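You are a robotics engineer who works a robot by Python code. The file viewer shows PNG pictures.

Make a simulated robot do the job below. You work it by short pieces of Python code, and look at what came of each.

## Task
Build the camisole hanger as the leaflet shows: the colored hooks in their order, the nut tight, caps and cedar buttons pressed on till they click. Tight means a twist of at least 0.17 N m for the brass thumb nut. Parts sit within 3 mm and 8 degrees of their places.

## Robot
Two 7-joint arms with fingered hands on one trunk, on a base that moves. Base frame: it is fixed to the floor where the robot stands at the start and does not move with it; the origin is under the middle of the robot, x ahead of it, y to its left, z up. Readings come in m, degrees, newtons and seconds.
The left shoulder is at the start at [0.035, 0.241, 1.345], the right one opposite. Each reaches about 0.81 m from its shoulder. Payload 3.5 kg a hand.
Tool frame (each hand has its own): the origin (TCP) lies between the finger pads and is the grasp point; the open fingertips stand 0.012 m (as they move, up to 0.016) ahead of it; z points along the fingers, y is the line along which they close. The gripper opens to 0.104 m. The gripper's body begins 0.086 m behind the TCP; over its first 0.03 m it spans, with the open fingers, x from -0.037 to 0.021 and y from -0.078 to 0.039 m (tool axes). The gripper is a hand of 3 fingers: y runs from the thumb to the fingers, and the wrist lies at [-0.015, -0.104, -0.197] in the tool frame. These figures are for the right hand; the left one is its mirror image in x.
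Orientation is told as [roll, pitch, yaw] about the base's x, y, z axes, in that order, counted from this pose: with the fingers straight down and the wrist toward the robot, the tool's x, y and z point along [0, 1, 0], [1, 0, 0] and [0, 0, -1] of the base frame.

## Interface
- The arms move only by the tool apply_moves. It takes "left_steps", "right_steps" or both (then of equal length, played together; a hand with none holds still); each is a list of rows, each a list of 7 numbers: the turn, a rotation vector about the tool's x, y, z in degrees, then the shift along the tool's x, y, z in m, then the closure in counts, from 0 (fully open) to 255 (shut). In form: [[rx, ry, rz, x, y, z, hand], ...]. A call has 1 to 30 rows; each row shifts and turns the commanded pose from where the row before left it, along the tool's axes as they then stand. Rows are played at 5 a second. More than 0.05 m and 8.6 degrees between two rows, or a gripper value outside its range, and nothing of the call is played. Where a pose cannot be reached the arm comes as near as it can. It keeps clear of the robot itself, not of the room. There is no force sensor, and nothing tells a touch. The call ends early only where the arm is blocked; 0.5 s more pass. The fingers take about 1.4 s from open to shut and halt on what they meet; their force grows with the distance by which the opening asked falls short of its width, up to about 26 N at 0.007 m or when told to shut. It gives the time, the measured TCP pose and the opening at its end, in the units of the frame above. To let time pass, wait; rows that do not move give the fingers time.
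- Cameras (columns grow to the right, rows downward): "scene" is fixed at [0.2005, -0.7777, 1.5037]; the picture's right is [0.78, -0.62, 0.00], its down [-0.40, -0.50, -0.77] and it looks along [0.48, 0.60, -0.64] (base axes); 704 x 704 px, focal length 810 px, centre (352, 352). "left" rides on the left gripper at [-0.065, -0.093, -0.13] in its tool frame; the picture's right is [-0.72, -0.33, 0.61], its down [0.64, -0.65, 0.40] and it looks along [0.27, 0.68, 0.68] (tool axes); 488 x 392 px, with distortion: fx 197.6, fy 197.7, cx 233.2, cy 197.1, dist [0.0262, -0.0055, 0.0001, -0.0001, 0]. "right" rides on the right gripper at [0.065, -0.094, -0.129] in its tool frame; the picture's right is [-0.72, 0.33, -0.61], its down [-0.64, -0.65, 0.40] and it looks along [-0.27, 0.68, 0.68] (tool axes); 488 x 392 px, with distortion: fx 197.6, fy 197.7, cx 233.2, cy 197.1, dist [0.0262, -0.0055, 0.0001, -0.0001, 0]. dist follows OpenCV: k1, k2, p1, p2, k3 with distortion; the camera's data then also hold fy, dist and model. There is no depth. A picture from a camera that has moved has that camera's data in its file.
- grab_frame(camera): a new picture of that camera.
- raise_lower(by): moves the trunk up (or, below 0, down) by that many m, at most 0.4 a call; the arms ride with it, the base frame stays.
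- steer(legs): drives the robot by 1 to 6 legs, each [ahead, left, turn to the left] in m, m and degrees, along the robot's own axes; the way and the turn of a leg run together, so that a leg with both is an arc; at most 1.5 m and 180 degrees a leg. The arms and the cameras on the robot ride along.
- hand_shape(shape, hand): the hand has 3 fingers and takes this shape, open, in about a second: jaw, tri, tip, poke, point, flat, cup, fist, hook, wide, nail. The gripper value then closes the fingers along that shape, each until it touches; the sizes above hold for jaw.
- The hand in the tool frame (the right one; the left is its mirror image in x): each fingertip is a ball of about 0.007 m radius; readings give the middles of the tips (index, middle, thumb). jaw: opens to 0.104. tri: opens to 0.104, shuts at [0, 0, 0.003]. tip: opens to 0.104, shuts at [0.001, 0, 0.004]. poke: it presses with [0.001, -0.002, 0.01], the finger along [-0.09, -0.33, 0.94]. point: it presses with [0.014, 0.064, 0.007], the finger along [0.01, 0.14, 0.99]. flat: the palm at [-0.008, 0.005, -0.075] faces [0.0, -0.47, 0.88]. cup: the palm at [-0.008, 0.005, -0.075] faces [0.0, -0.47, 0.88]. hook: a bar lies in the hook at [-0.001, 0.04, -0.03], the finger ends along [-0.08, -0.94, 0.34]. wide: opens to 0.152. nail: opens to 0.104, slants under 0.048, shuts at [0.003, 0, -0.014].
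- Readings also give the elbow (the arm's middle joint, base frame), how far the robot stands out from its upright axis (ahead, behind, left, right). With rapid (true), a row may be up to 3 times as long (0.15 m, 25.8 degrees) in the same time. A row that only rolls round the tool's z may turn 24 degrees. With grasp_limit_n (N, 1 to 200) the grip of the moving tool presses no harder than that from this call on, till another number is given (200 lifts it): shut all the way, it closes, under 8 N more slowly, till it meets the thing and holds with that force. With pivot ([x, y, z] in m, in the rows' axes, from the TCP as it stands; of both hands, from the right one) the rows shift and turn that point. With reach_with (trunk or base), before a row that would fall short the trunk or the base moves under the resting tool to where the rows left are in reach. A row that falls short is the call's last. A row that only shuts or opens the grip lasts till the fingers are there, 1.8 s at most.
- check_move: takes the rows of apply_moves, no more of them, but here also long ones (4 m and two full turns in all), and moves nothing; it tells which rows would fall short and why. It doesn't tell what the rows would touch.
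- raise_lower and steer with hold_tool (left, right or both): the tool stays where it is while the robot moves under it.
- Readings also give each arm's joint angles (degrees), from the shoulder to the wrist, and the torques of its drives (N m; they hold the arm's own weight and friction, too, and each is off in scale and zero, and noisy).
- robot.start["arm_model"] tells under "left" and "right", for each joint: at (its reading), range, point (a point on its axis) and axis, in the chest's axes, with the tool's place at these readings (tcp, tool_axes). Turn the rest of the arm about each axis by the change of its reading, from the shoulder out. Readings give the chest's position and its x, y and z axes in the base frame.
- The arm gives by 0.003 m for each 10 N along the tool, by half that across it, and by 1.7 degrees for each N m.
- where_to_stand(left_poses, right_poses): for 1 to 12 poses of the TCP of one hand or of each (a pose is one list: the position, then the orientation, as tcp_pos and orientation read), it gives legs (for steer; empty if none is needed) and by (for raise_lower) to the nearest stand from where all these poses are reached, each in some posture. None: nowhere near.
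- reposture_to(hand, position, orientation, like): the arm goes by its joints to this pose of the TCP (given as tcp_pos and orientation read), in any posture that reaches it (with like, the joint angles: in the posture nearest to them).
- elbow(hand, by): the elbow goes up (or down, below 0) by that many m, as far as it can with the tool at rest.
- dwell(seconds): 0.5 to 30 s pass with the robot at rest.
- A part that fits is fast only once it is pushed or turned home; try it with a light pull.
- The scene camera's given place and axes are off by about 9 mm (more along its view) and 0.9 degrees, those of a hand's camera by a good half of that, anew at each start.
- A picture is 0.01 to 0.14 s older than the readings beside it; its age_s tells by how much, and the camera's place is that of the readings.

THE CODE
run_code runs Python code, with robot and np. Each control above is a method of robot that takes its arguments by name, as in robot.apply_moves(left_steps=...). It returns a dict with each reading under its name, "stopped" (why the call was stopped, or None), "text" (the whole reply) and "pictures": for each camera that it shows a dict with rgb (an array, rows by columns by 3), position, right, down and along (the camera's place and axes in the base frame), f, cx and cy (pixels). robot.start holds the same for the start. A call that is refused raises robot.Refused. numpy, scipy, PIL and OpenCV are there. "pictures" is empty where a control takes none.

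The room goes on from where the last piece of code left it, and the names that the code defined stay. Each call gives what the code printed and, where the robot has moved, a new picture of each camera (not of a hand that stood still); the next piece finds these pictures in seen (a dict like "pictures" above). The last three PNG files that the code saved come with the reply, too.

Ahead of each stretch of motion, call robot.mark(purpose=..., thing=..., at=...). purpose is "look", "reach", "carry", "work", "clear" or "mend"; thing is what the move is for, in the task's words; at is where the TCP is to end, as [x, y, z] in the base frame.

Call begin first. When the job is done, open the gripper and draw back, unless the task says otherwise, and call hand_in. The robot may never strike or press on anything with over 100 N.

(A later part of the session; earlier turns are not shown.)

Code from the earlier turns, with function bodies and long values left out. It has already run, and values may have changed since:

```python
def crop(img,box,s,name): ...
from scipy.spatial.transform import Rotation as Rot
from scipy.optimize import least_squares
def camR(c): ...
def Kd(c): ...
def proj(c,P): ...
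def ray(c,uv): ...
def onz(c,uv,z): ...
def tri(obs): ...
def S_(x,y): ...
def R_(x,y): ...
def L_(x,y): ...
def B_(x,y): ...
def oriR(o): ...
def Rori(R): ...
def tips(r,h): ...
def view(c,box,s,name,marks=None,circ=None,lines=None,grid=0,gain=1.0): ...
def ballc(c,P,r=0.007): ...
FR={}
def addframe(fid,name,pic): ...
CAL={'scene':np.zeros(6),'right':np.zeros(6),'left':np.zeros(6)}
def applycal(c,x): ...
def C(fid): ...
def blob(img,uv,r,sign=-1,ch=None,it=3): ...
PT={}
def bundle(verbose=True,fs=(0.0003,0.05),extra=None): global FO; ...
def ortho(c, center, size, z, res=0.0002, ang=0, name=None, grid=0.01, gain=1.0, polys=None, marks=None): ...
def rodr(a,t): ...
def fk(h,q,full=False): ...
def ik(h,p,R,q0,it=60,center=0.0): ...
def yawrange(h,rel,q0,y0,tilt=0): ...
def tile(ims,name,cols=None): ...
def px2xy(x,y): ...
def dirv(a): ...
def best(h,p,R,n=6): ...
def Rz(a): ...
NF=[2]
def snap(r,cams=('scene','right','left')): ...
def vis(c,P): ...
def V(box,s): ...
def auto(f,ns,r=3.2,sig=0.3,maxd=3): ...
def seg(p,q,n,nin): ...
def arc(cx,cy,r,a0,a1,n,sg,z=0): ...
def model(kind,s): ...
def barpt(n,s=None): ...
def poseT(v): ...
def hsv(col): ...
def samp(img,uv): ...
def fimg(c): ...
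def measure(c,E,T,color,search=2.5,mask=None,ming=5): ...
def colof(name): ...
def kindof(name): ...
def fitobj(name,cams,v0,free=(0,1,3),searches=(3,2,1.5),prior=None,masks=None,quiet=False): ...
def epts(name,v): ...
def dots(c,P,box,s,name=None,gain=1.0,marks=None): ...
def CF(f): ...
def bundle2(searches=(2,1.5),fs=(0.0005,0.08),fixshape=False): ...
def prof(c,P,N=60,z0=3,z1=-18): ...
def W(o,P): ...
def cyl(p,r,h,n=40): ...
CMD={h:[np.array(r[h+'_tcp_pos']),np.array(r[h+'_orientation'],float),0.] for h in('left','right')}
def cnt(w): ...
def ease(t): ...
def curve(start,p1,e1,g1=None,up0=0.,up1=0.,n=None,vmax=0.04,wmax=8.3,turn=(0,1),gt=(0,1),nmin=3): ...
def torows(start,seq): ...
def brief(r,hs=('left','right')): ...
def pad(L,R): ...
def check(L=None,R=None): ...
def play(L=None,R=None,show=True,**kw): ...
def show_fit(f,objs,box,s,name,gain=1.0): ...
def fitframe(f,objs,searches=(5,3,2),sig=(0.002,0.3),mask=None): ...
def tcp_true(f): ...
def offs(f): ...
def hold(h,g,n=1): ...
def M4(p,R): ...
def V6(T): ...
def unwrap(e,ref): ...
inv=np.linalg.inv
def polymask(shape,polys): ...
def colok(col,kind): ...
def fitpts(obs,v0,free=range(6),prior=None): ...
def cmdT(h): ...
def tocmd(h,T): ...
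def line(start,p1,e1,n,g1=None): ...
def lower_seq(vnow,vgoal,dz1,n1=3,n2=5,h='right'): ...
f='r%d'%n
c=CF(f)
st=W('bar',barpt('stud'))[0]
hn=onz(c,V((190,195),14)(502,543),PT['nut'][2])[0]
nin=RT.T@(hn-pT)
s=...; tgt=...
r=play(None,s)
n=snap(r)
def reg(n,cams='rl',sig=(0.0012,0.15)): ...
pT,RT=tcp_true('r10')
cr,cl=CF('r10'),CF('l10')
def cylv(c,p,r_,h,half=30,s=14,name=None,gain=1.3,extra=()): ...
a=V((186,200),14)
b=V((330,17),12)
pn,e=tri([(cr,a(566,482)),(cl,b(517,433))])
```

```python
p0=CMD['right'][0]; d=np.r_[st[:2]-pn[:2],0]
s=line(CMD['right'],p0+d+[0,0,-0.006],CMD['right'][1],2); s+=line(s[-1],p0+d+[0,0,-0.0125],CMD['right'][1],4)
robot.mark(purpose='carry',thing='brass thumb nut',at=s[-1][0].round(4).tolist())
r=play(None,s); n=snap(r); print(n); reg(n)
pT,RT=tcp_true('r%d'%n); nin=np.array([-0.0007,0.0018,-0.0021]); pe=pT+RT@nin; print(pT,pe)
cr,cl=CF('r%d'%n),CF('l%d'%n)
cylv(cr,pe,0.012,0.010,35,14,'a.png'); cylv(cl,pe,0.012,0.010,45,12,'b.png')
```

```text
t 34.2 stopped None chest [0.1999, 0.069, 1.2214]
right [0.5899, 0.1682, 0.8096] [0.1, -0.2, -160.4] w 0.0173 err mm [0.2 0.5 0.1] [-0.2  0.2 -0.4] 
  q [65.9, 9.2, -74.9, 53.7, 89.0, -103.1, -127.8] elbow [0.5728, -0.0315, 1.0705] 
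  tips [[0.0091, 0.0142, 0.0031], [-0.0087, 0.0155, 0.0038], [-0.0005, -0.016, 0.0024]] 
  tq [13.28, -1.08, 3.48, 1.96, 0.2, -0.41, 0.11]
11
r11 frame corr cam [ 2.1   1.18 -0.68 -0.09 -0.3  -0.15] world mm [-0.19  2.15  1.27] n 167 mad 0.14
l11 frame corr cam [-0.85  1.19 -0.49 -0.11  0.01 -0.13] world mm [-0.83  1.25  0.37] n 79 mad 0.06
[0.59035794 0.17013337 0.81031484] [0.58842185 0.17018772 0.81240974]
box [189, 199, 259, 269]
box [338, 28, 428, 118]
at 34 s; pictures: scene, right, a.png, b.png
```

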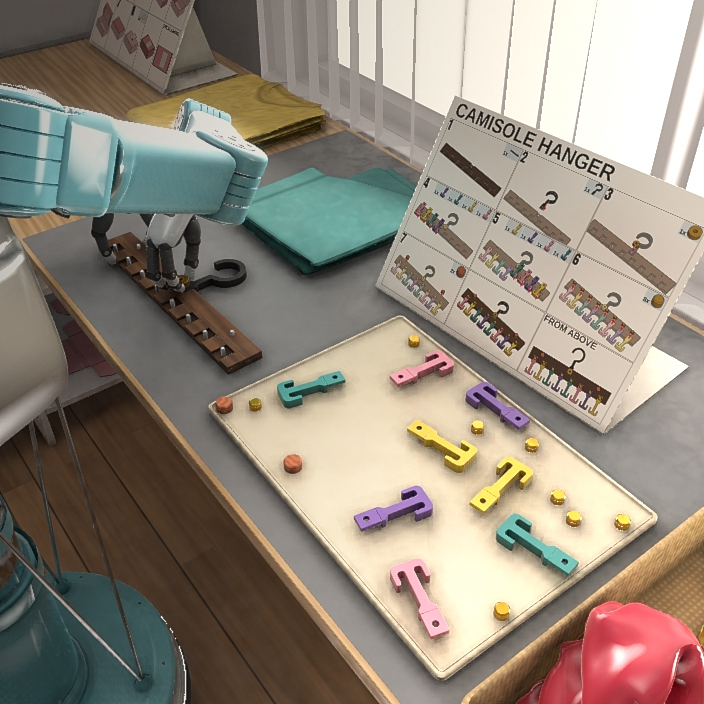

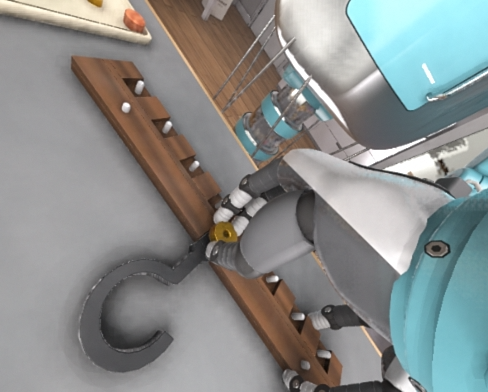

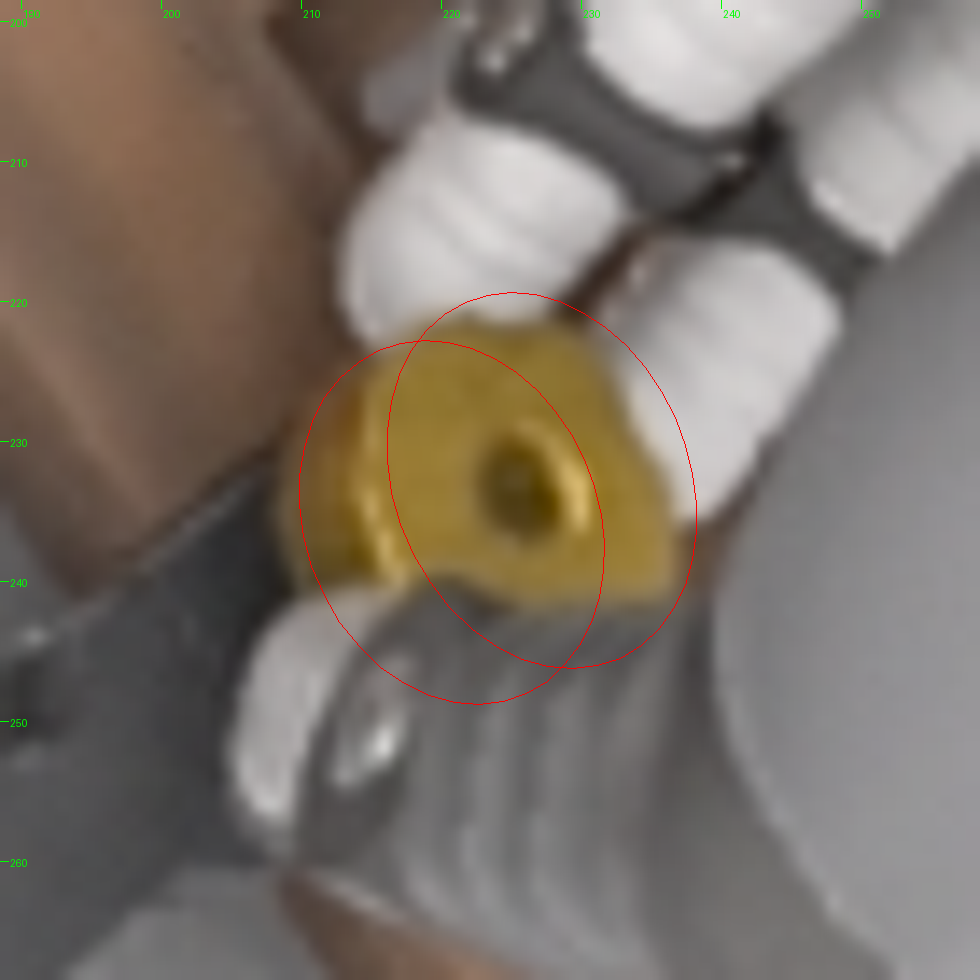

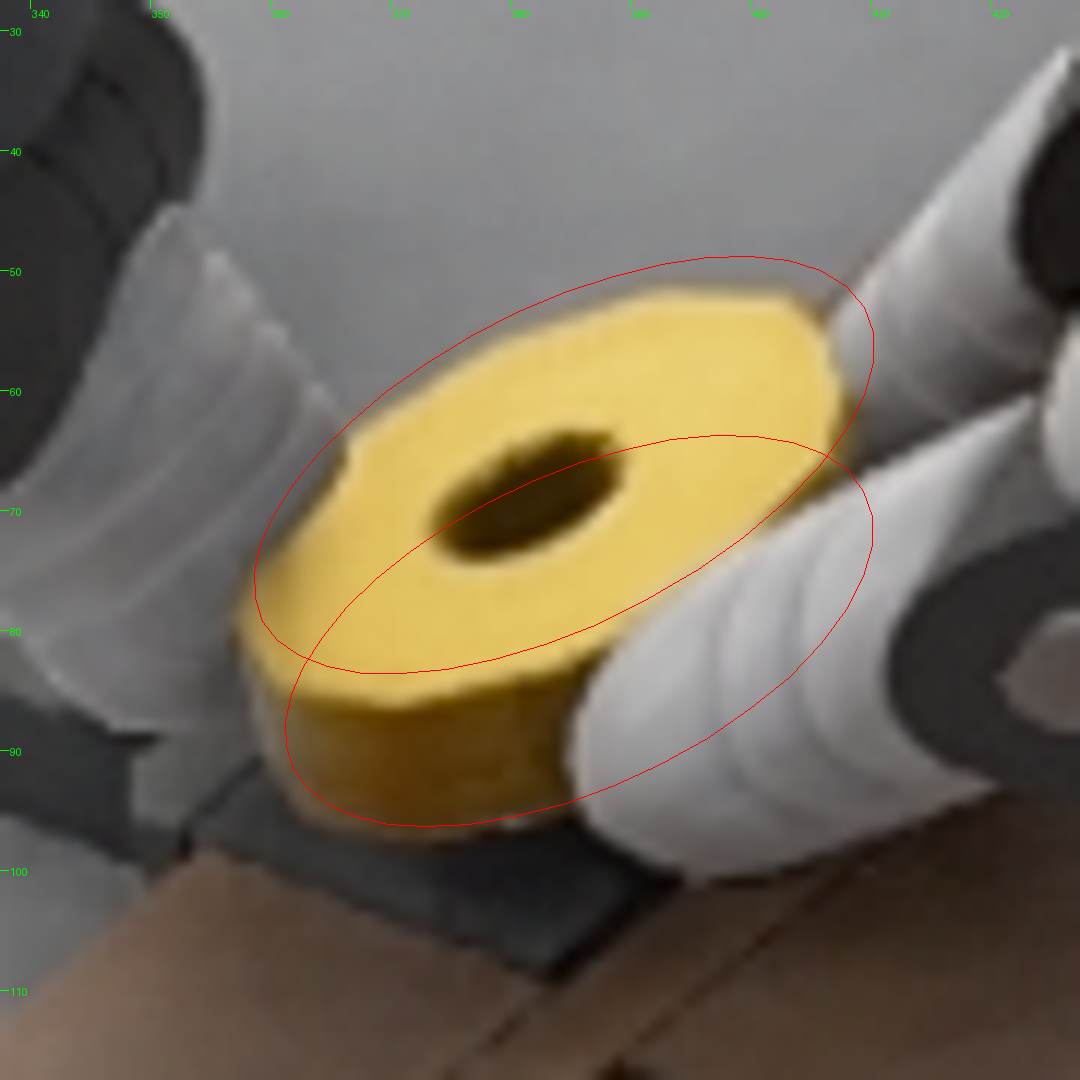

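```python
a=V((189,199),14); b=V((338,28),12)
pn,e=tri([(cr,a(520,488)),(cl,b(528,497))]); print(pn,e,st)
CT={'right':[],'left':[]}
for f,d in FR.items():
    if d['name']!='scene' and 'rd' in d:
        h=d['name']; rd=d['rd']; T=inv(M4(rd[h+'_tcp_pos'],oriR(rd[h+'_orientation'])))@M4(d['position'],camR(d).T); CT[h].append(T)
        print(f,(T[:3,3]*1e3).round(2),Rot.from_matrix(T[:3,:3]).as_rotvec(degrees=True).round(2))
```

```text
[0.58938512 0.17008775 0.81053711] [array([0. , 0.2]), array([ 0.3, -0.2])] [0.58966578 0.1702514  0.80311508]
r2 [  67.22  -94.25 -130.  ] [-39.    48.   134.54]
l2 [ -65.21  -93.09 -129.1 ] [ -38.86  -47.93 -134.46]
r3 [  64.97  -93.88 -130.16] [-38.71  47.95 134.35]
l3 [ -63.21  -94.74 -128.6 ] [ -38.74  -47.94 -134.39]
r4 [  65.56  -93.26 -129.76] [-38.74  47.96 134.38]
l4 [ -64.06  -93.26 -128.19] [ -38.85  -47.84 -134.43]
r5 [  65.56  -93.26 -129.86] [-38.7   47.96 134.4 ]
l5 [ -63.77  -93.14 -128.3 ] [ -38.73  -47.87 -134.49]
r6 [  65.26  -94.73 -128.29] [-38.92  47.93 134.37]
l6 [ -64.41  -93.67 -127.84] [ -38.75  -48.08 -134.28]
r7 [  64.8   -94.11 -130.51] [-38.76  47.92 134.19]
l7 [ -64.31  -93.67 -127.84] [ -38.73  -48.09 -134.26]
r8 [  64.3   -95.34 -131.28] [-38.85  47.94 134.29]
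l8 [ -64.37  -93.88 -127.68] [ -38.76  -48.17 -134.25]
r9 [  66.33  -93.25 -131.28] [-38.91  47.91 134.43]
l9 [ -64.27  -93.65 -127.84] [ -38.71  -48.07 -134.28]
r10 [  65.71  -92.56 -131.21] [-38.85  47.85 134.41]
l10 [ -65.26  -93.04 -127.77] [ -38.85  -47.99 -134.37]
r11 [  65.49  -93.71 -129.31] [-38.75  47.91 134.27]
l11 [ -65.32  -92.93 -127.77] [ -38.87  -47.99 -134.43]
at 34 s; pictures: none, as the robot has not moved
```

```python
TC={}
for h in CT:
    TC[h]=M4(np.mean([T[:3,3] for T in CT[h]],0),Rot.from_matrix([T[:3,:3] for T in CT[h]]).mean().as_matrix())
TC['right'][:3,3]=0.5*TC['right'][:3,3]+0.5*np.array([0.065,-0.094,-0.129]); TC['left'][:3,3]=0.5*TC['left'][:3,3]+0.5*np.array([-0.065,-0.093,-0.13]); print(TC)
def camT(c): return M4(c['position'],camR(c).T)
def toolcam(h):
    c=dict(position=TC[h][:3,3],right=TC[h][:3,0],down=TC[h][:3,1],along=TC[h][:3,2]); return camT(applycal(c,CAL[h]))
def tcp_true(f):
    T=camT(CF(f))@inv(toolcam(FR[f]['name'])); return T[:3,3],T[:3,:3]
def snap(r,cams=('scene','right','left')):
    n=NF[0]; NF[0]+=1
    for c in cams:
        g=robot.grab_frame(camera=c); d=addframe(c[0]+str(n),c,g['pictures'][c]); d['rd']=r
        if c!='scene':
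            T=M4(r[c+'_tcp_pos'],oriR(r[c+'_orientation']))@TC[c]
            d['position']=0.4*d['position']+0.6*T[:3,3]; Rm=Rot.from_matrix([camR(d).T,T[:3,:3]]).mean().as_matrix().T; d['right'],d['down'],d['along']=Rm
    return n
pT,RT=tcp_true('r11'); nin=RT.T@(pn-pT); print('nut in hand',nin)
p0=CMD['right'][0]
s=line(CMD['right'],p0+[0.0002,0.0001,-0.003],CMD['right'][1],2)
r=play(None,s); n=snap(r); print(n); reg(n)
def nutpos(n):
    pT,RT=tcp_true('r%d'%n); pe=pT+RT@nin; cr,cl=CF('r%d'%n),CF('l%d'%n)
    qr=blob(cr['rgb'],proj(cr,pe)[0],5.0,it=5); ql=blob(cl['rgb'],proj(cl,pe)[0],10,it=5)
    p,e=tri([(cr,qr),(cl,ql)]); print('tcp',pT.round(4),'expected',pe.round(4),'tri',p.round(4),e,'qr',qr.round(2),'ql',ql.round(2))
    cylv(cr,p,0.012,0.010,35,10,'a.png'); cylv(cl,p,0.012,0.010,45,10,'b.png'); return p
nutpos(11); nutpos(n)
```

```text
{'right': array([[-0.71930689, -0.64087636, -0.2680953 ,  0.06525944],
       [ 0.32647777, -0.65250432,  0.68384967, -0.09391766],
       [-0.61319643,  0.40437062,  0.67858274, -0.12958204],
       [ 0.        ,  0.        ,  0.        ,  1.        ]]), 'left': array([[-0.71966878,  0.64071114,  0.26751836, -0.06471011],
       [-0.32620971, -0.65213896,  0.68432595, -0.09325304],
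       [ 0.61291441,  0.40522093,  0.67833025, -0.12904632],
       [ 0.        ,  0.        ,  0.        ,  1.        ]])}
nut in hand [-0.00068333  0.00067105 -0.00053791]
t 34.9 stopped None chest [0.1997, 0.0688, 1.2214]
right [0.59, 0.1683, 0.8091] [0.1, -0.3, -160.2] w 0.0173 err mm [0.1 0.5 2.6] [-0.2  0.2 -0.2] 
  q [65.9, 9.0, -74.9, 53.4, 88.9, -103.1, -128.1] elbow [0.5729, -0.0308, 1.0732] 
  tips [[0.0091, 0.0142, 0.0031], [-0.0087, 0.0155, 0.0038], [0.0009, -0.0168, 0.004]] 
  tq [12.35, -1.06, 2.96, 1.59, 0.05, -0.01, 0.06]
12
r12 frame corr cam [ 1.82  0.71 -0.57 -0.15 -0.36 -0.18] world mm [-0.3   1.61  1.21] n 168 mad 0.15
l12 frame corr cam [-0.29  1.2   0.05 -0.11  0.01 -0.17] world mm [-0.65  0.99 -0.34] n 80 mad 0.05
tcp [0.5903 0.1697 0.81  ] expected [0.5894 0.1701 0.8105] tri [0.5894 0.1702 0.8104] [array([0., 0.]), array([ 0., -0.])] qr [225.61 233.72] ql [381.62  69.11]
box [187, 200, 257, 270]
box [337, 30, 427, 120]
tcp [0.5903 0.1699 0.8095] expected [0.5895 0.1703 0.81  ] tri [0.5894 0.1703 0.8104] [array([-0., -0.]), array([-0.1,  0. ])] qr [225.93 233.42] ql [381.47  69.12]
box [187, 199, 257, 269]
box [337, 31, 427, 121]
at 35 s; pictures: scene, a.png, b.png
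```

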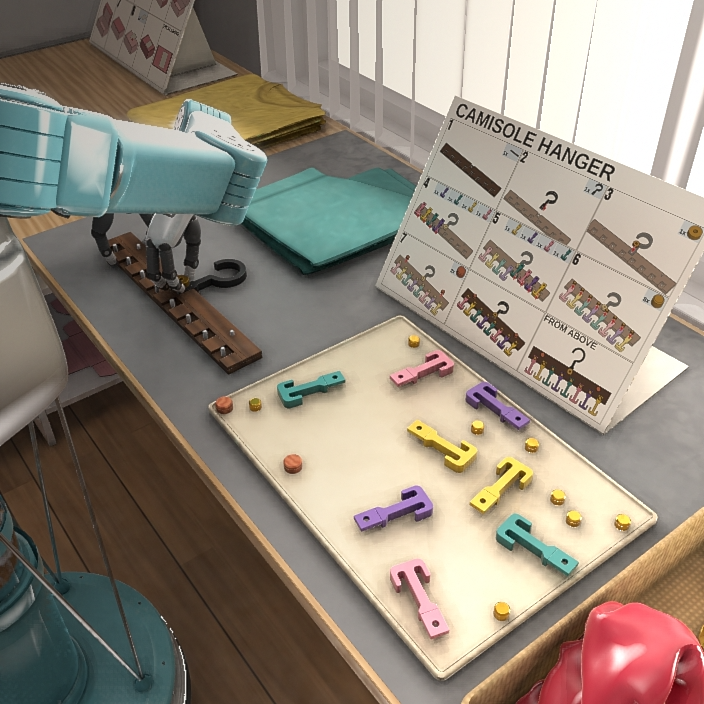

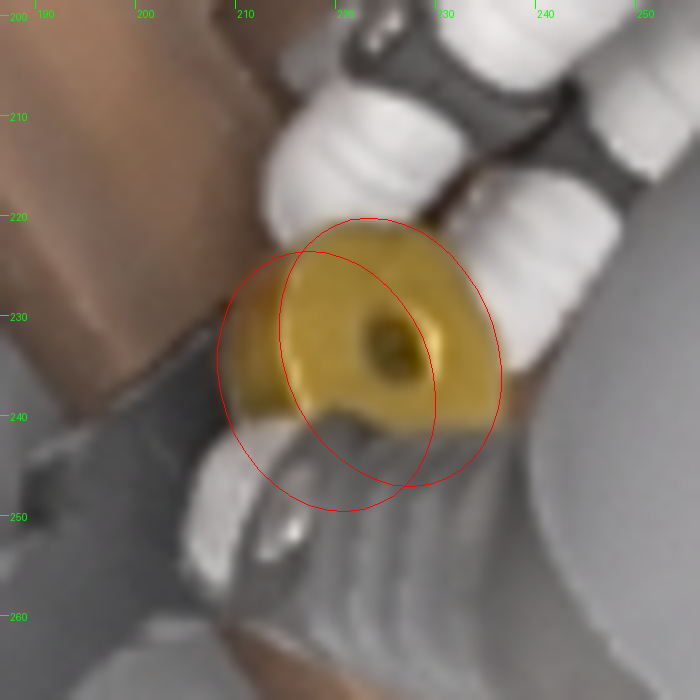

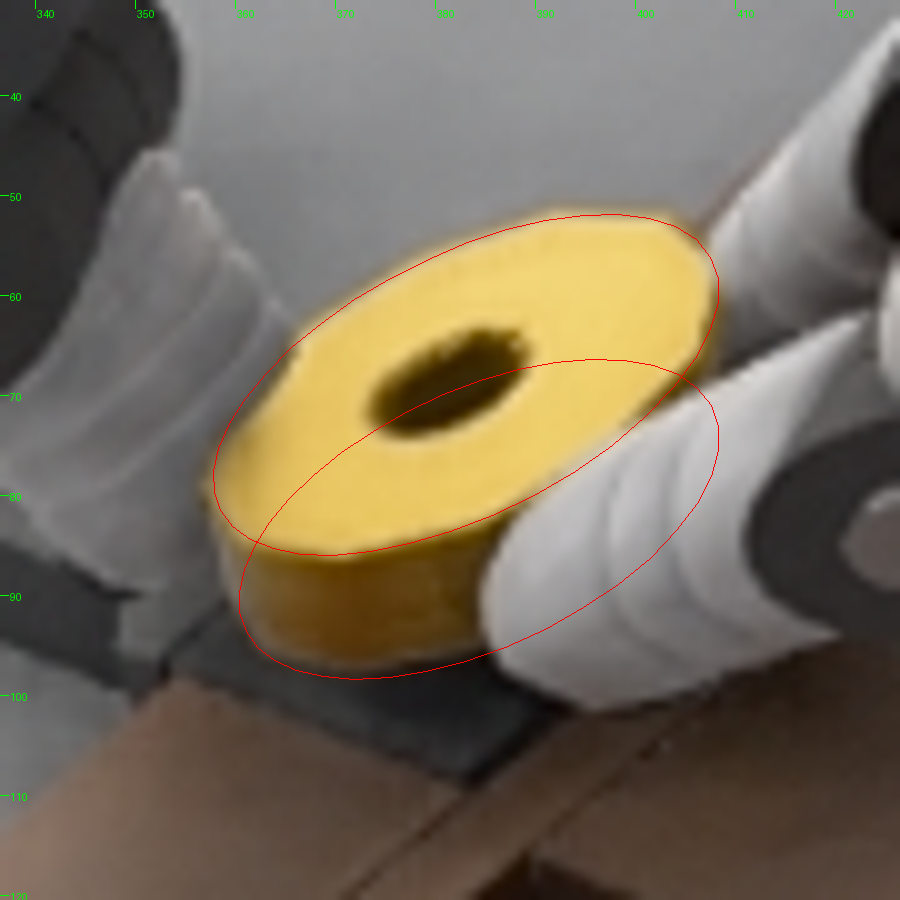

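```python
def spin(y1,dz=0.,piv=None,step=8.3,g=None,h='right',start=None):
    p0,e0,g0=start or CMD[h]; piv=np.array(nin if piv is None else piv)*[1,1,0]; ax=p0+oriR(e0)@piv
    N=int(np.ceil(abs(y1-e0[2])/step)); out=[]
    for t in (np.arange(N)+1)/N:
        e=np.array([e0[0],e0[1],e0[2]+(y1-e0[2])*t]); out.append([ax-oriR(e)@piv+[0,0,dz*t],e,g0 if g is None else g])
    return out
try:
    ck=check(None,spin(35,step=16.5))
except Exception as ex: print(ex)
s=spin(35)
robot.mark(purpose='work',thing='brass thumb nut',at=s[-1][0].round(4).tolist())
r=play(None,s); n=snap(r); print(n); reg(n); nutpos(n)
```

```text
check 10 rows: every row is in reach
right fingertips at the last pose, as now bent (base frame): [[0.595, 0.185, 0.803], [0.606, 0.171, 0.803], [0.575, 0.161, 0.803]]
t 39.3 stopped None chest [0.1995, 0.0689, 1.2216]
right [0.5879, 0.1704, 0.8099] [0.2, -0.4, 34.9] w 0.0166 err mm [-0.2  2.   3.4] [ 0.4 -0.2 -0.1] 
  q [25.0, 24.1, -50.6, 114.2, 2.5, -80.5, 48.8] elbow [0.4744, -0.1787, 0.953] 
  tips [[0.0087, 0.0133, 0.0039], [-0.0087, 0.0155, 0.0038], [-0.0002, -0.0157, 0.0028]] 
  tq [6.62, 0.41, 2.82, 3.44, -0.23, 0.48, 0.16]
13
r13 frame corr cam [-0.52  0.17  0.65  0.21  0.06 -0.27] world mm [ 0.08  0.17 -0.83] n 136 mad 0.06
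l13 frame corr cam [ 0.22  1.07 -0.17 -0.04 -0.01 -0.12] world mm [-0.88  0.49 -0.46] n 78 mad 0.05
tcp [0.5883 0.1712 0.809 ] expected [0.5892 0.171  0.8095] tri [0.5898 0.1702 0.8096] [array([-0.,  0.]), array([-0.1, -0. ])] qr [226.62 234.21] ql [380.91  70.24]
box [188, 200, 258, 270]
box [336, 31, 426, 121]
at 39 s; pictures: scene, right, a.png, b.png
```

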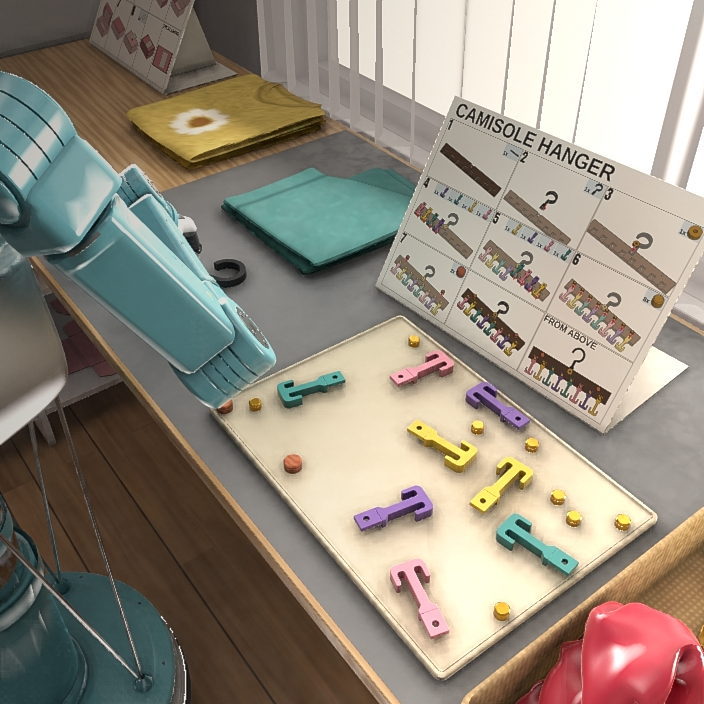

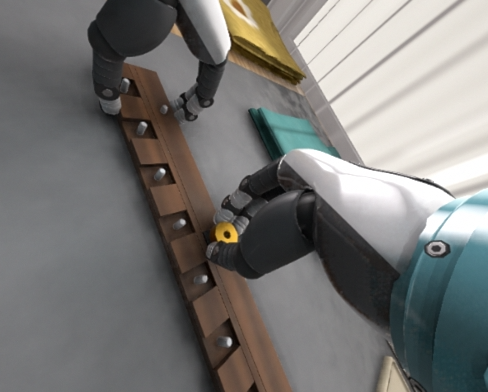

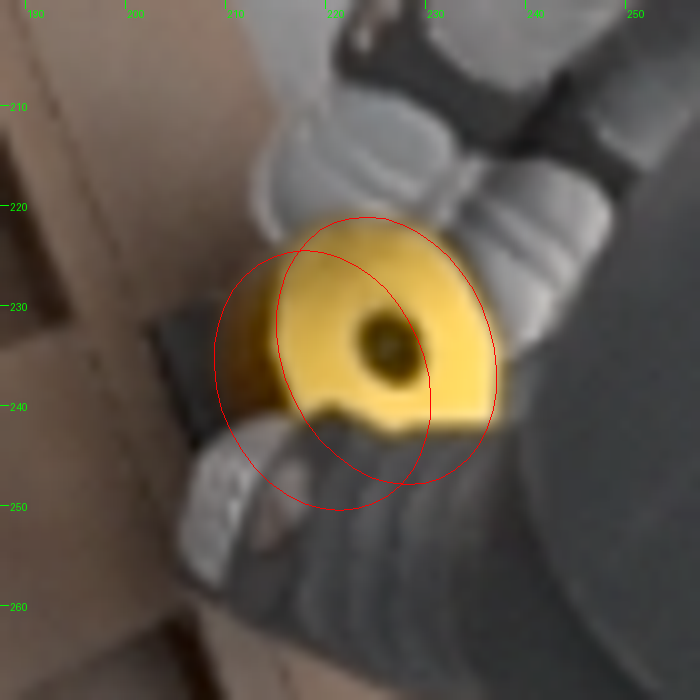

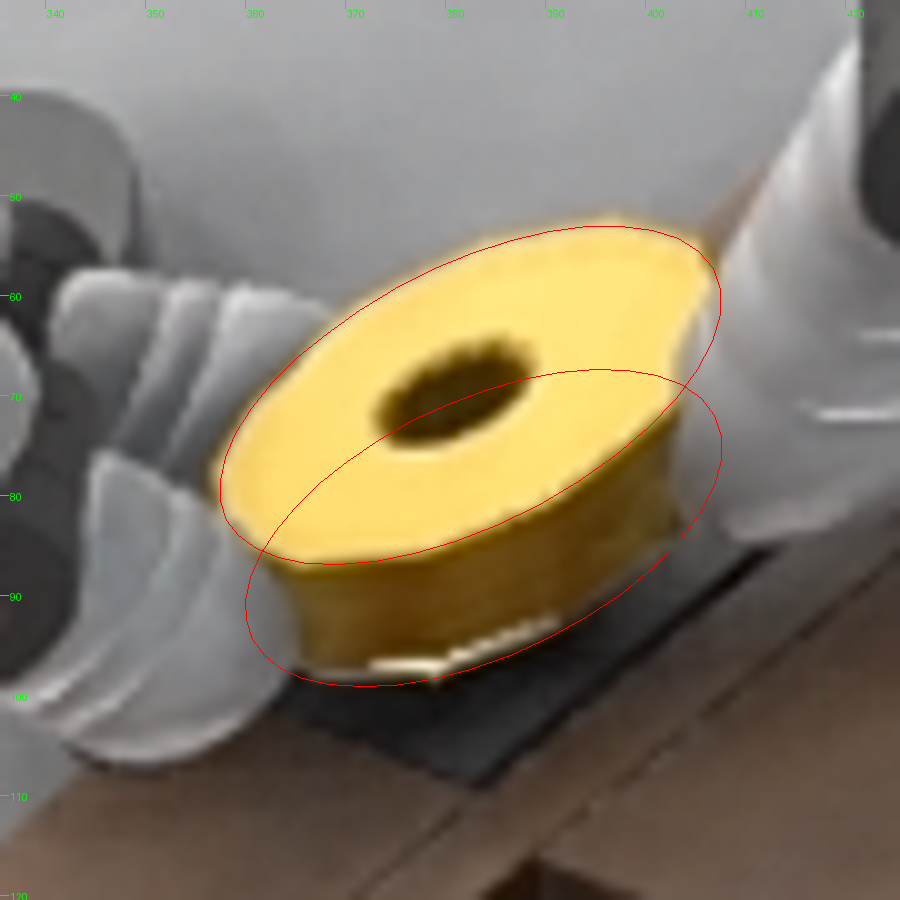

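```python
AX=np.array([0.5892,0.1682]); PIV=np.array([-0.0006,0.0008,0])
def at_yaw(y,z,g):
    e=np.array([0,0,float(y)]); return [np.r_[AX,z]-oriR(e)@PIV,e,g]
def roll(y0,y1,z0,z1,g,step=23.):
    N=int(np.ceil(abs(y1-y0)/step))+1; w=np.ones(N); w[0]=w[-1]=0.5; t=np.cumsum(w)/w.sum()
    return [at_yaw(y0+(y1-y0)*u,z0+(z1-z0)*u,g) for u in t]
def stroke(ztop,y1=30,y0=205,lim=20):
    z=max(ztop+0.0002,0.8052); yc=CMD['right'][1][2]; go=cnt(0.034)
    s=hold('right',go)+roll(yc,y0,z,z,go)
    s+=[[s[-1][0],s[-1][1],255]]
    s+=roll(y0,y1,z,z-0.0010*(y0-y1)/175,255)
    return play(None,s,grasp_limit_n=lim)
robot.mark(purpose='work',thing='brass thumb nut',at=[0.589,0.170,0.809])
try:
    r=stroke(0.8096); n=snap(r); print(n); reg(n); pn=nutpos(n)
except robot.Refused as ex: print('refused',ex)
```

```text
refused row 2 steps farther than a row can; nothing moved
at 39 s; pictures: scene
```

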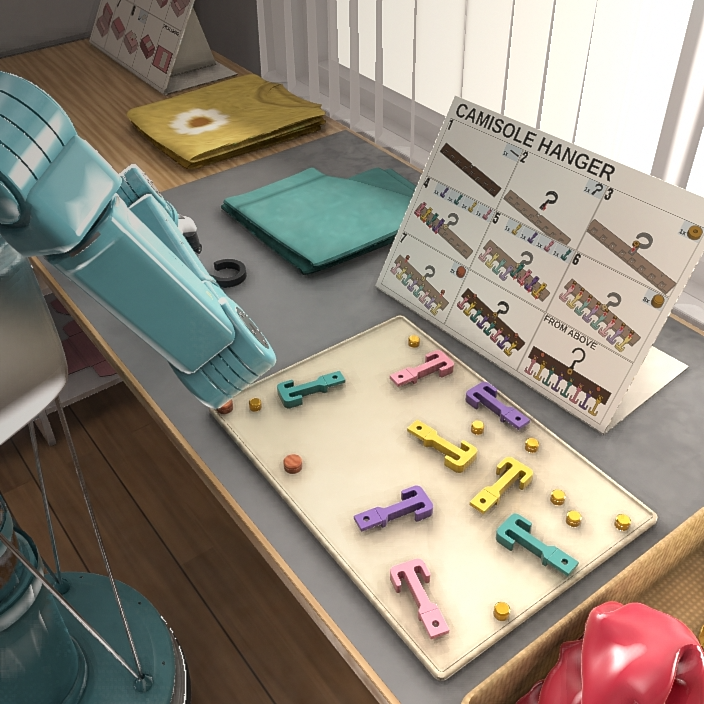

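```python
PIV=np.zeros(3)
def stroke(ztop,y1=30,y0=205,lim=20):
    z=max(ztop-0.0004,0.8050); yc=CMD['right'][1][2]; go=cnt(0.034)
    s=hold('right',go)+[at_yaw(yc,z,go)]+roll(yc,y0,z,z,go)
    s+=[[s[-1][0],s[-1][1],255]]
    s+=roll(y0,y1,z,z,255)
    return play(None,s,grasp_limit_n=lim)
_torows=torows
def torows(start,seq): return [[0. if abs(v)<1e-9 else v for v in row[:6]]+[row[6]] for row in _torows(start,seq)]
try:
    r=stroke(0.8096); n=snap(r); print(n); reg(n); pn=nutpos(n)
except robot.Refused as ex: print('refused',ex)
```

```text
t 46.0 stopped None chest [0.2003, 0.068, 1.2205]
right [0.5898, 0.1682, 0.8084] [0.2, -0.1, 30.0] w 0.0165 err mm [ 0.6  0.  -0.8] [0.2 0.  0. ] 
  q [26.7, 23.8, -52.9, 113.9, 0.7, -83.8, 55.0] elbow [0.4777, -0.1689, 0.9576] 
  tips [[0.0079, 0.0155, 0.0049], [-0.0094, 0.0139, 0.0031], [-0.0002, -0.0163, 0.0022]] 
  tq [8.93, -0.45, 3.42, 4.8, -0.67, 0.55, 0.16]
14
r14 frame corr cam [-1.19 -1.2  -0.49  0.06  0.19  0.02] world mm [-0.82  1.55  0.09] n 141 mad 0.08
l14 frame corr cam [ 0.95  1.07 -0.26  0.07  0.06  0.01] world mm [-1.18 -0.06 -0.84] n 79 mad 0.04
tcp [0.5891 0.1701 0.8091] expected [0.59   0.1698 0.8097] tri [0.5896 0.1703 0.8094] [array([-0.,  0.]), array([-0.1, -0. ])] qr [224.95 233.3 ] ql [380.72  71.35]
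box [186, 199, 256, 269]
box [336, 33, 426, 123]
at 46 s; pictures: scene, right, a.png, b.png
```

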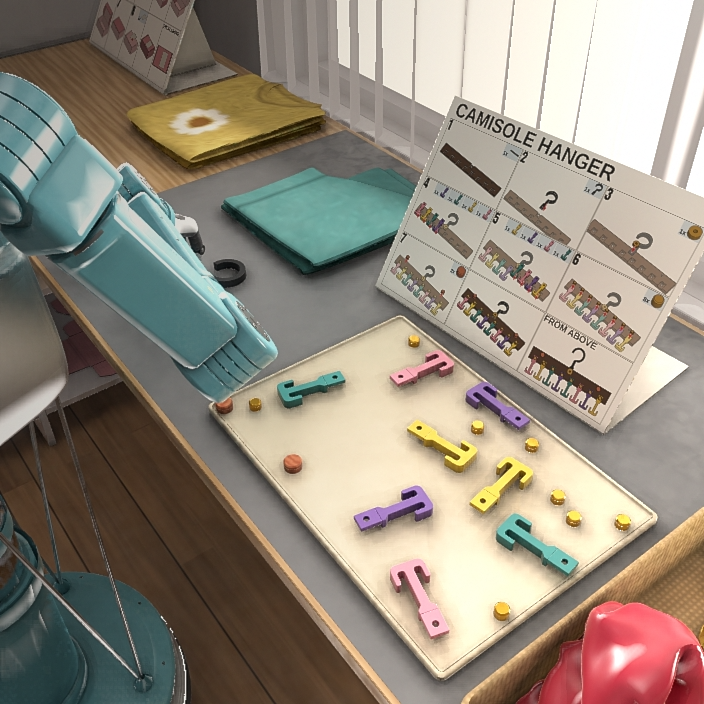

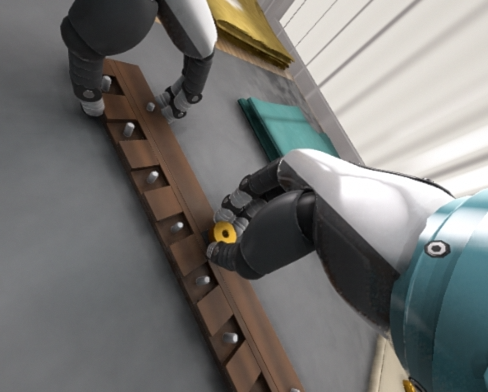

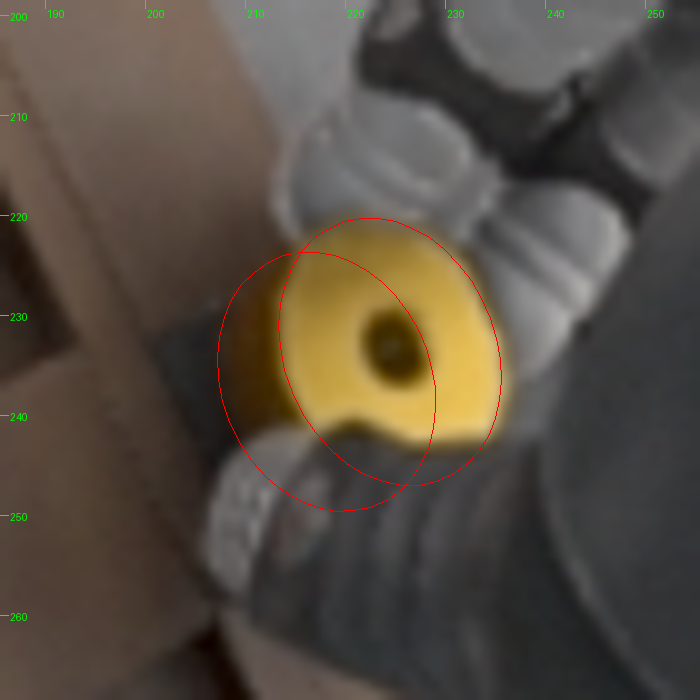

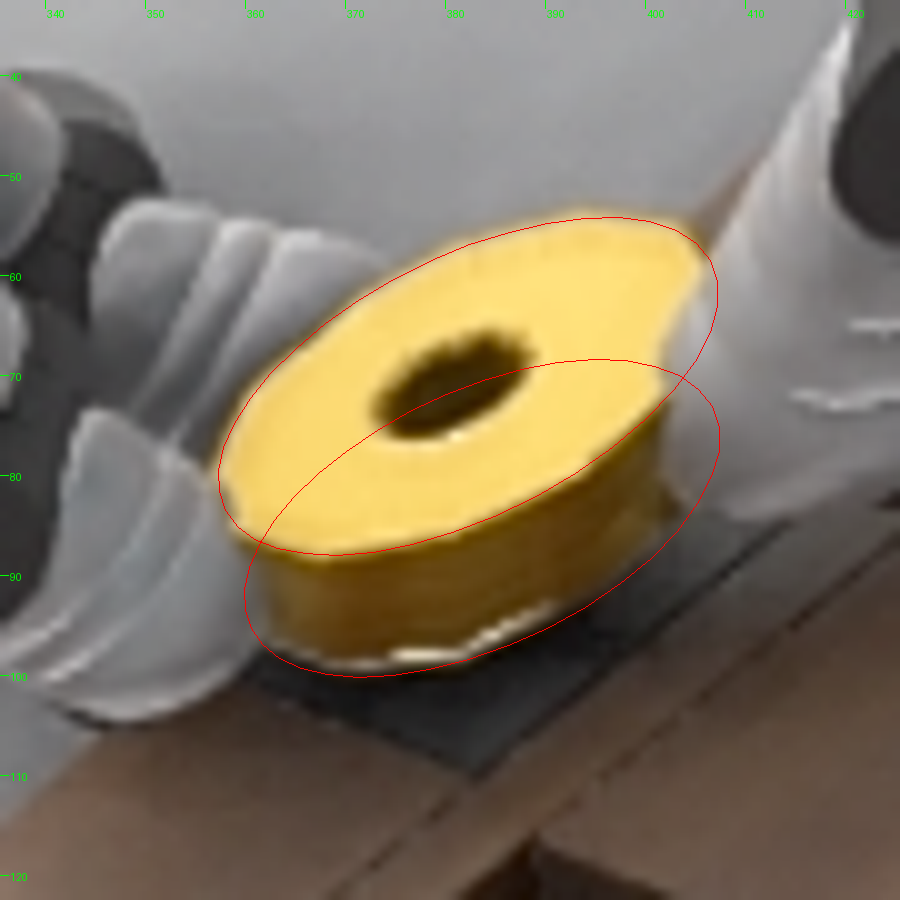

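```python
def nutz(n):
    cl=CF('l%d'%n); pe=np.r_[st[:2],NZ[-1]]; ql=blob(cl['rgb'],proj(cl,pe)[0],10,it=6)
    s=least_squares(lambda z: proj(cl,[st[0],st[1],z[0]*1e-3])[0]-ql,[pe[2]*1e3]); print(n,'nut z',s.x.round(2),s.fun.round(2)); return s.x[0]*1e-3
NZ=[0.81]
for k in(11,12,13,14): NZ.append(nutz(k))
r=stroke(0.8090); n=snap(r); print(n); reg(n); pn=nutpos(n); NZ.append(nutz(n))
```

```text
11 nut z [810.3] [-0.41  0.05]
12 nut z [810.33] [-0.32  0.04]
13 nut z [809.73] [-0.02  0.  ]
14 nut z [809.28] [-0.08  0.01]
t 52.6 stopped None chest [0.2001, 0.0681, 1.2203]
right [0.5898, 0.168, 0.8082] [0.3, -0.1, 30.0] w 0.0164 err mm [ 0.6 -0.2 -0.4] [0.3 0.1 0. ] 
  q [26.8, 23.9, -52.9, 113.9, 0.9, -83.8, 55.0] elbow [0.4777, -0.1689, 0.9576] 
  tips [[0.0096, 0.0125, 0.004], [-0.0081, 0.0153, 0.0029], [0.0002, -0.0169, 0.0022]] 
  tq [8.39, -0.19, 3.42, 4.58, -0.56, 0.4, 0.16]
15
r15 frame corr cam [-1.1  -1.9  -0.09  0.1   0.1  -0.07] world mm [-0.3   2.17  0.17] n 139 mad 0.08
l15 frame corr cam [ 0.27  1.31  0.5  -0.01  0.05 -0.09] world mm [-0.59  0.78 -1.04] n 78 mad 0.05
tcp [0.5895 0.1707 0.8089] expected [0.5904 0.1705 0.8094] tri [0.5899 0.1701 0.8087] [array([-0.1,  0.1]), array([-0.2, -0.1])] qr [225.07 234.32] ql [381.65  71.2 ]
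box [186, 200, 256, 270]
box [337, 32, 427, 122]
15 nut z [808.79] [-0.18  0.02]
at 53 s; pictures: scene, a.png, b.png
```

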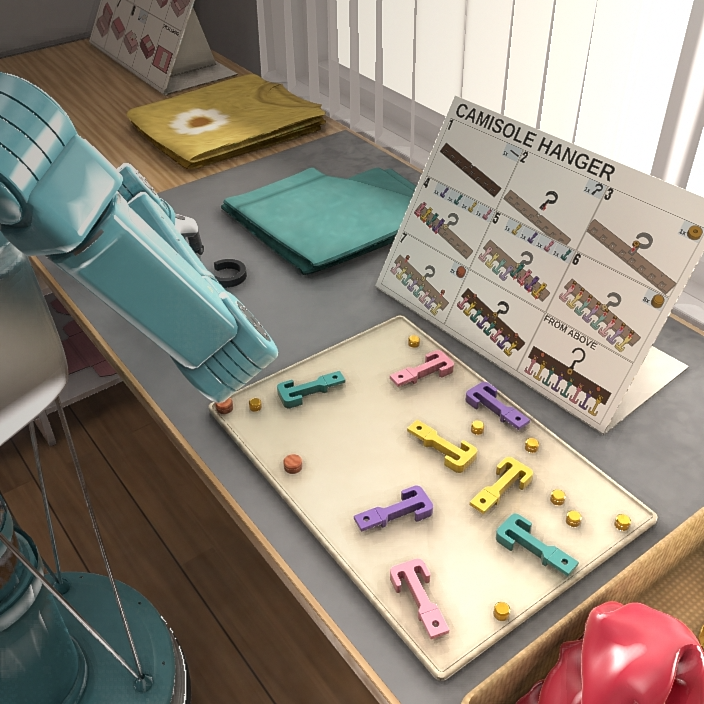

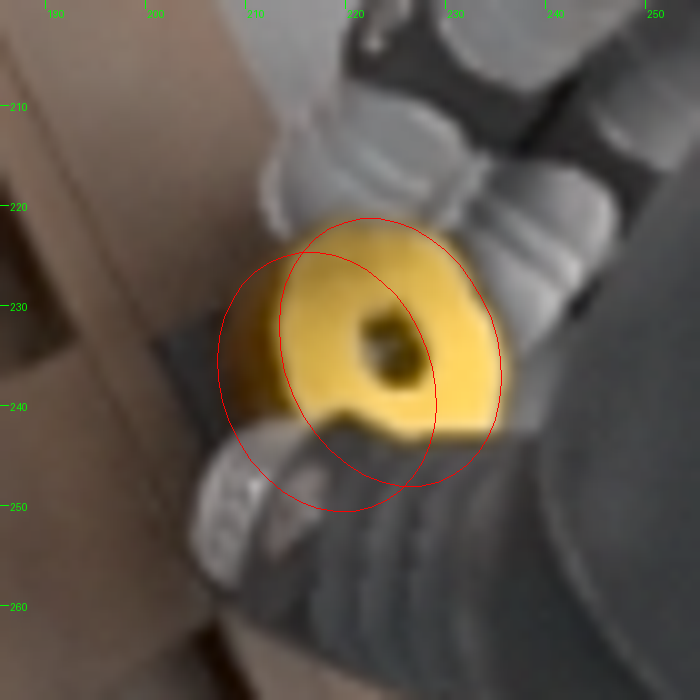

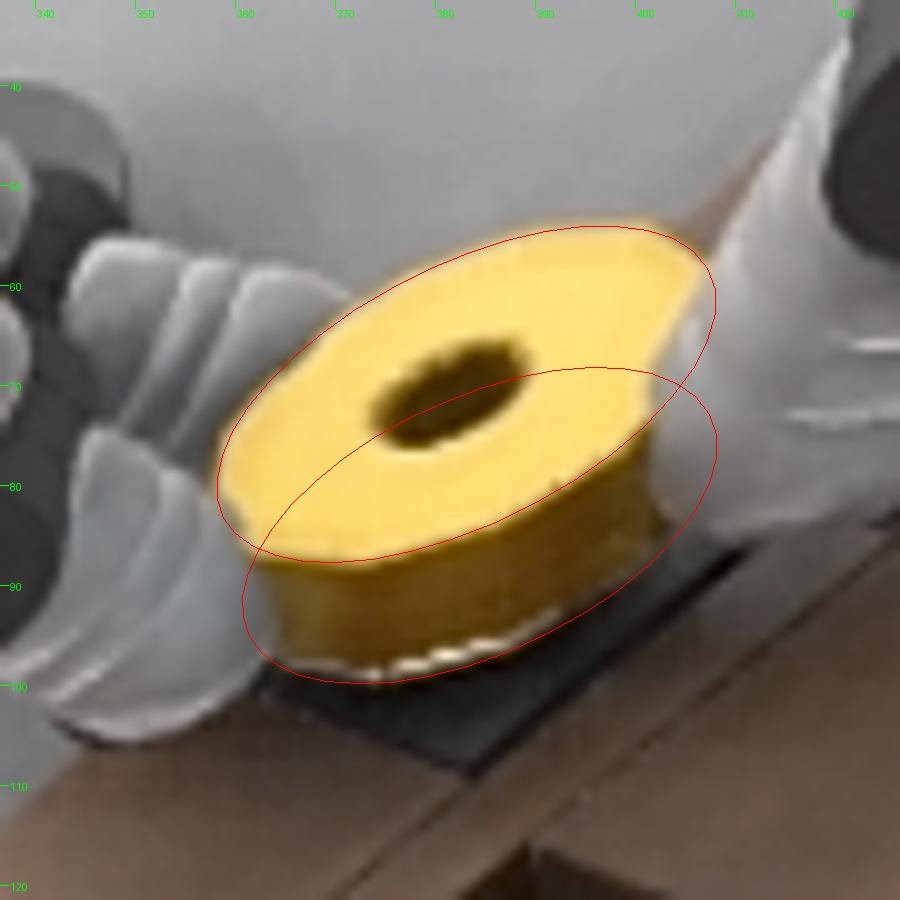

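```python
import io,contextlib
def quiet(fn,*a,**k):
    with contextlib.redirect_stdout(io.StringIO()): return fn(*a,**k)
def screw(kmax):
    global r,n
    for i in range(kmax):
        r=quiet(stroke,NZ[-1]-0.0003); n=snap(r); quiet(reg,n); z=nutz(n); NZ.append(z)
        print('  tq',r['right_joint torques'],'ori',r['right_orientation'],r['right_tcp_pos'],'tips',r['right_fingertips'],'Ltq',r['left_joint torques'],r['stopped'])
        if NZ[-2]-z<0.0003 or abs(r['right_joint torques'][6]-0.16)>0.09 or r['stopped']: break
    nutpos(n)
screw(4)
```

```text
16 nut z [808.39] [-0.35  0.04]
  tq [8.22, 0.03, 3.61, 4.36, -0.69, 0.31, 0.15] ori [0.3, 0.2, 29.6] [0.5891, 0.1707, 0.8085] tips [[0.0093, 0.014, 0.0043], [-0.0092, 0.0142, 0.0042], [0.0002, -0.0169, 0.0022]] Ltq [9.03, -1.43, 2.92, 4.28, -0.1, 0.4, -0.01] None
17 nut z [808.08] [-0.26  0.03]
  tq [8.29, -0.01, 3.56, 4.6, -0.59, 0.46, 0.14] ori [0.1, 0.0, 29.8] [0.5904, 0.1688, 0.8079] tips [[0.0099, 0.0142, 0.0036], [-0.0081, 0.0137, 0.0027], [0.0, -0.0164, 0.0031]] Ltq [9.22, -2.18, 2.69, 4.62, -0.07, 0.49, 0.0] None
18 nut z [807.78] [-0.11  0.01]
  tq [8.83, 0.46, 3.59, 4.13, -0.67, -0.04, 0.04] ori [0.0, -0.1, 29.6] [0.5901, 0.169, 0.8081] tips [[0.0098, 0.0131, 0.0033], [-0.0095, 0.0147, 0.0038], [-0.0011, -0.0157, 0.0034]] Ltq [9.42, -0.31, 3.41, 4.57, -0.38, 0.28, -0.15] None
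tcp [0.5884 0.1715 0.808 ] expected [0.5893 0.1712 0.8085] tri [0.59   0.1701 0.8078] [array([-0.3,  0.2]), array([-0.4, -0.3])] qr [226.54 234.4 ] ql [381.39  73.  ]
box [187, 201, 257, 271]
box [336, 34, 426, 124]
at 73 s; pictures: scene, a.png, b.png
```

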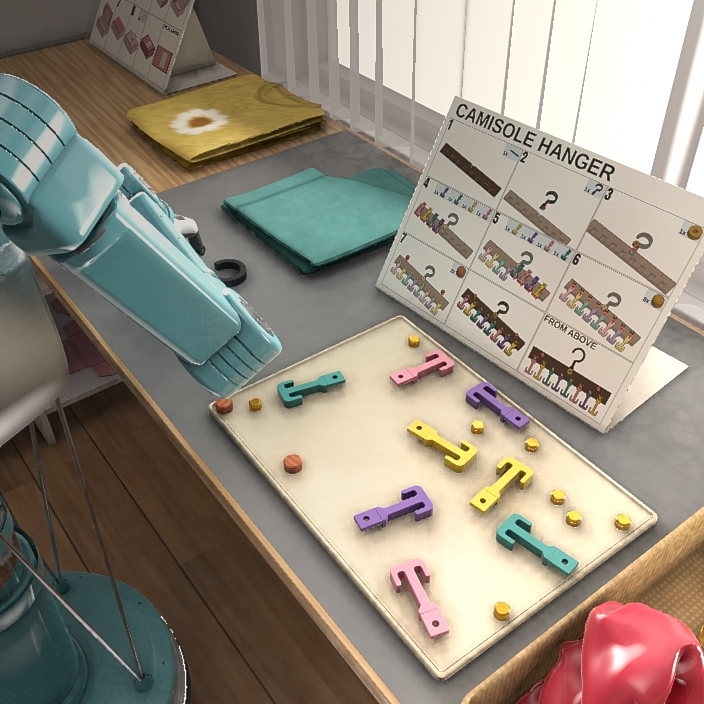

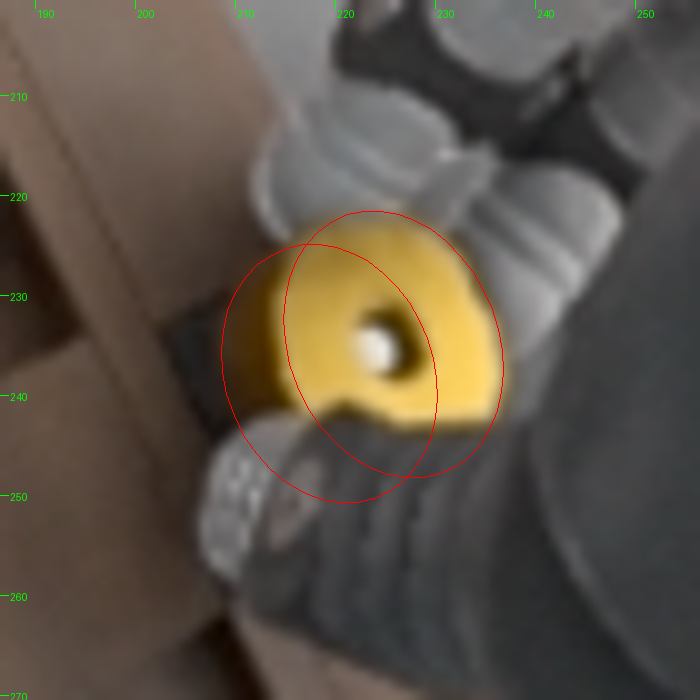

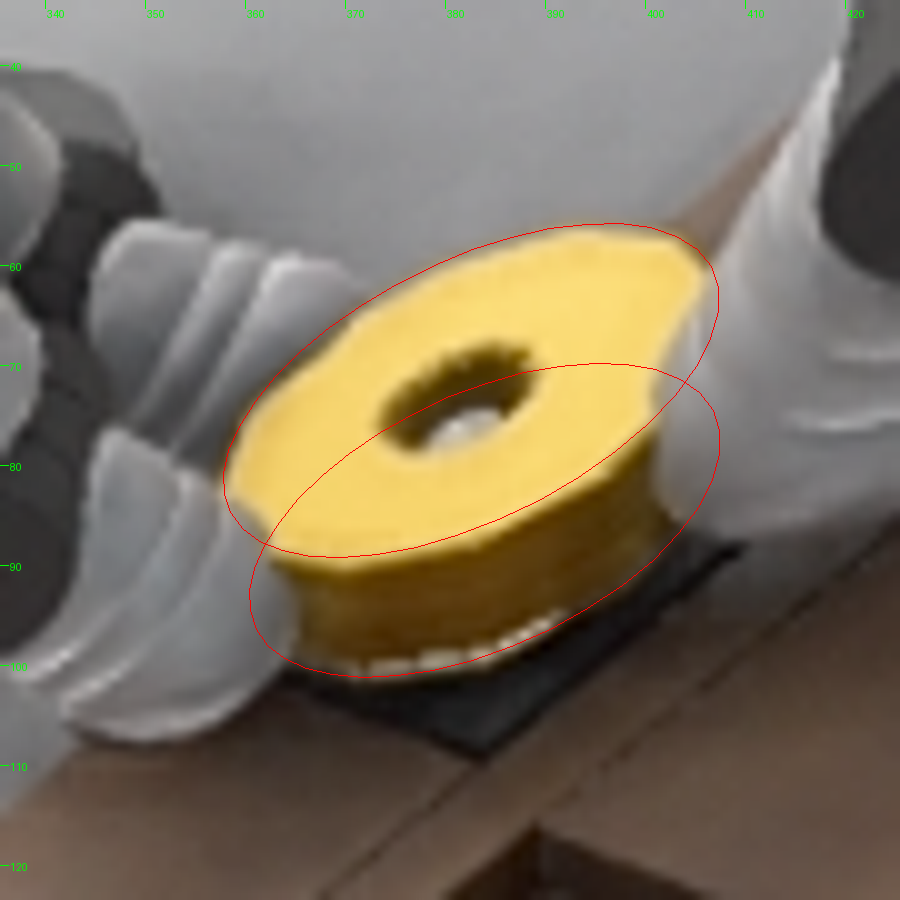

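```python
_colok2=colok
def colok(col,kind):
    if kind=='brass':
        h,s,v=hsv(col).T; return (h>30)&(h<60)&(s>0.38)&(v>0.3)
    if kind=='ced':
        h,s,v=hsv(col).T; return (h>5)&(h<25)&(s>0.42)&(v>0.4)
    return _colok2(col,kind)
def nutz(n,rad=11.6):
    cl=CF('l%d'%n); E=arc(0,0,rad,0,360,60,-1); z=NZ[-1]
    for s_ in(3,2,1.5):
        i,m,nn=measure(cl,E,(np.r_[st[:2],z],np.eye(3)),'brass',s_)
        def res(x): return ((proj(cl,np.r_[st[:2],x[0]*1e-3]+E[i,:3]*1e-3*x[1]/rad)-m)*nn).sum(1)
        s=least_squares(res,[z*1e3,rad],loss='cauchy',f_scale=0.4); z=s.x[0]*1e-3
    print(n,'nut z,r',s.x.round(2),len(i),np.median(np.abs(s.fun)).round(2)); return z
NZ=[0.810]
for k in range(12,19): NZ.append(nutz(k))
def jac(rd,h):
    A=np.array(rd['chest axes']).T; p,R,ps,axs=fk(h,rd[h+'_joint angles'],True); return np.r_[A@np.cross(axs,p-ps).T,A@axs.T]
def wrench(rd,base,h):
    d=np.array(rd[h+'_joint torques'])-np.mean([b[h+'_joint torques'] for b in base],0); J=jac(rd,h); w=1/np.array([.4,.4,.25,.25,.08,.08,.025])
    A=np.r_[J.T*w[:,None],np.diag([1/15]*3+[1/0.15,1/0.15,1/0.5])]; return np.linalg.lstsq(A,np.r_[d*w,np.zeros(6)],rcond=None)[0]
base=[FR['r%d'%k]['rd'] for k in(14,15,16,17)]
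for k in range(14,19): print(k,wrench(FR['r%d'%k]['rd'],base,'right').round(2),wrench(FR['r%d'%k]['rd'],base,'left').round(2))
print(jac(r,'right')[5].round(2))
```

```text
12 nut z,r [810.37  11.88] 60 0.22
13 nut z,r [809.86  11.93] 58 0.19
14 nut z,r [809.38  11.95] 56 0.19
15 nut z,r [808.86  11.94] 53 0.21
16 nut z,r [808.43  11.99] 56 0.17
17 nut z,r [808.    11.98] 56 0.18
18 nut z,r [807.42  11.92] 55 0.16
14 [-0.06  0.57  0.46 -0.03 -0.03 -0.01] [ 0.01 -0.83 -0.59  0.01 -0.05 -0.06]
15 [-0.25 -0.08 -0.02 -0.    0.01 -0.01] [-0.09  0.08  0.21  0.01  0.02  0.09]
16 [ 0.25 -0.39 -0.34 -0.   -0.01 -0.03] [-0.06  0.81 -0.09 -0.06  0.01 -0.03]
17 [ 0.06 -0.11 -0.11  0.04  0.02  0.04] [ 0.14 -0.05  0.47  0.04  0.03  0.01]
18 [ 0.24 -1.85  0.45 -0.09  0.06  0.02] [-1.54  2.5   1.5  -0.06 -0.05 -0.13]
[-0.   -0.36 -0.85  0.52  0.25  0.51 -0.8 ]
at 73 s; pictures: none, as the robot has not moved
```

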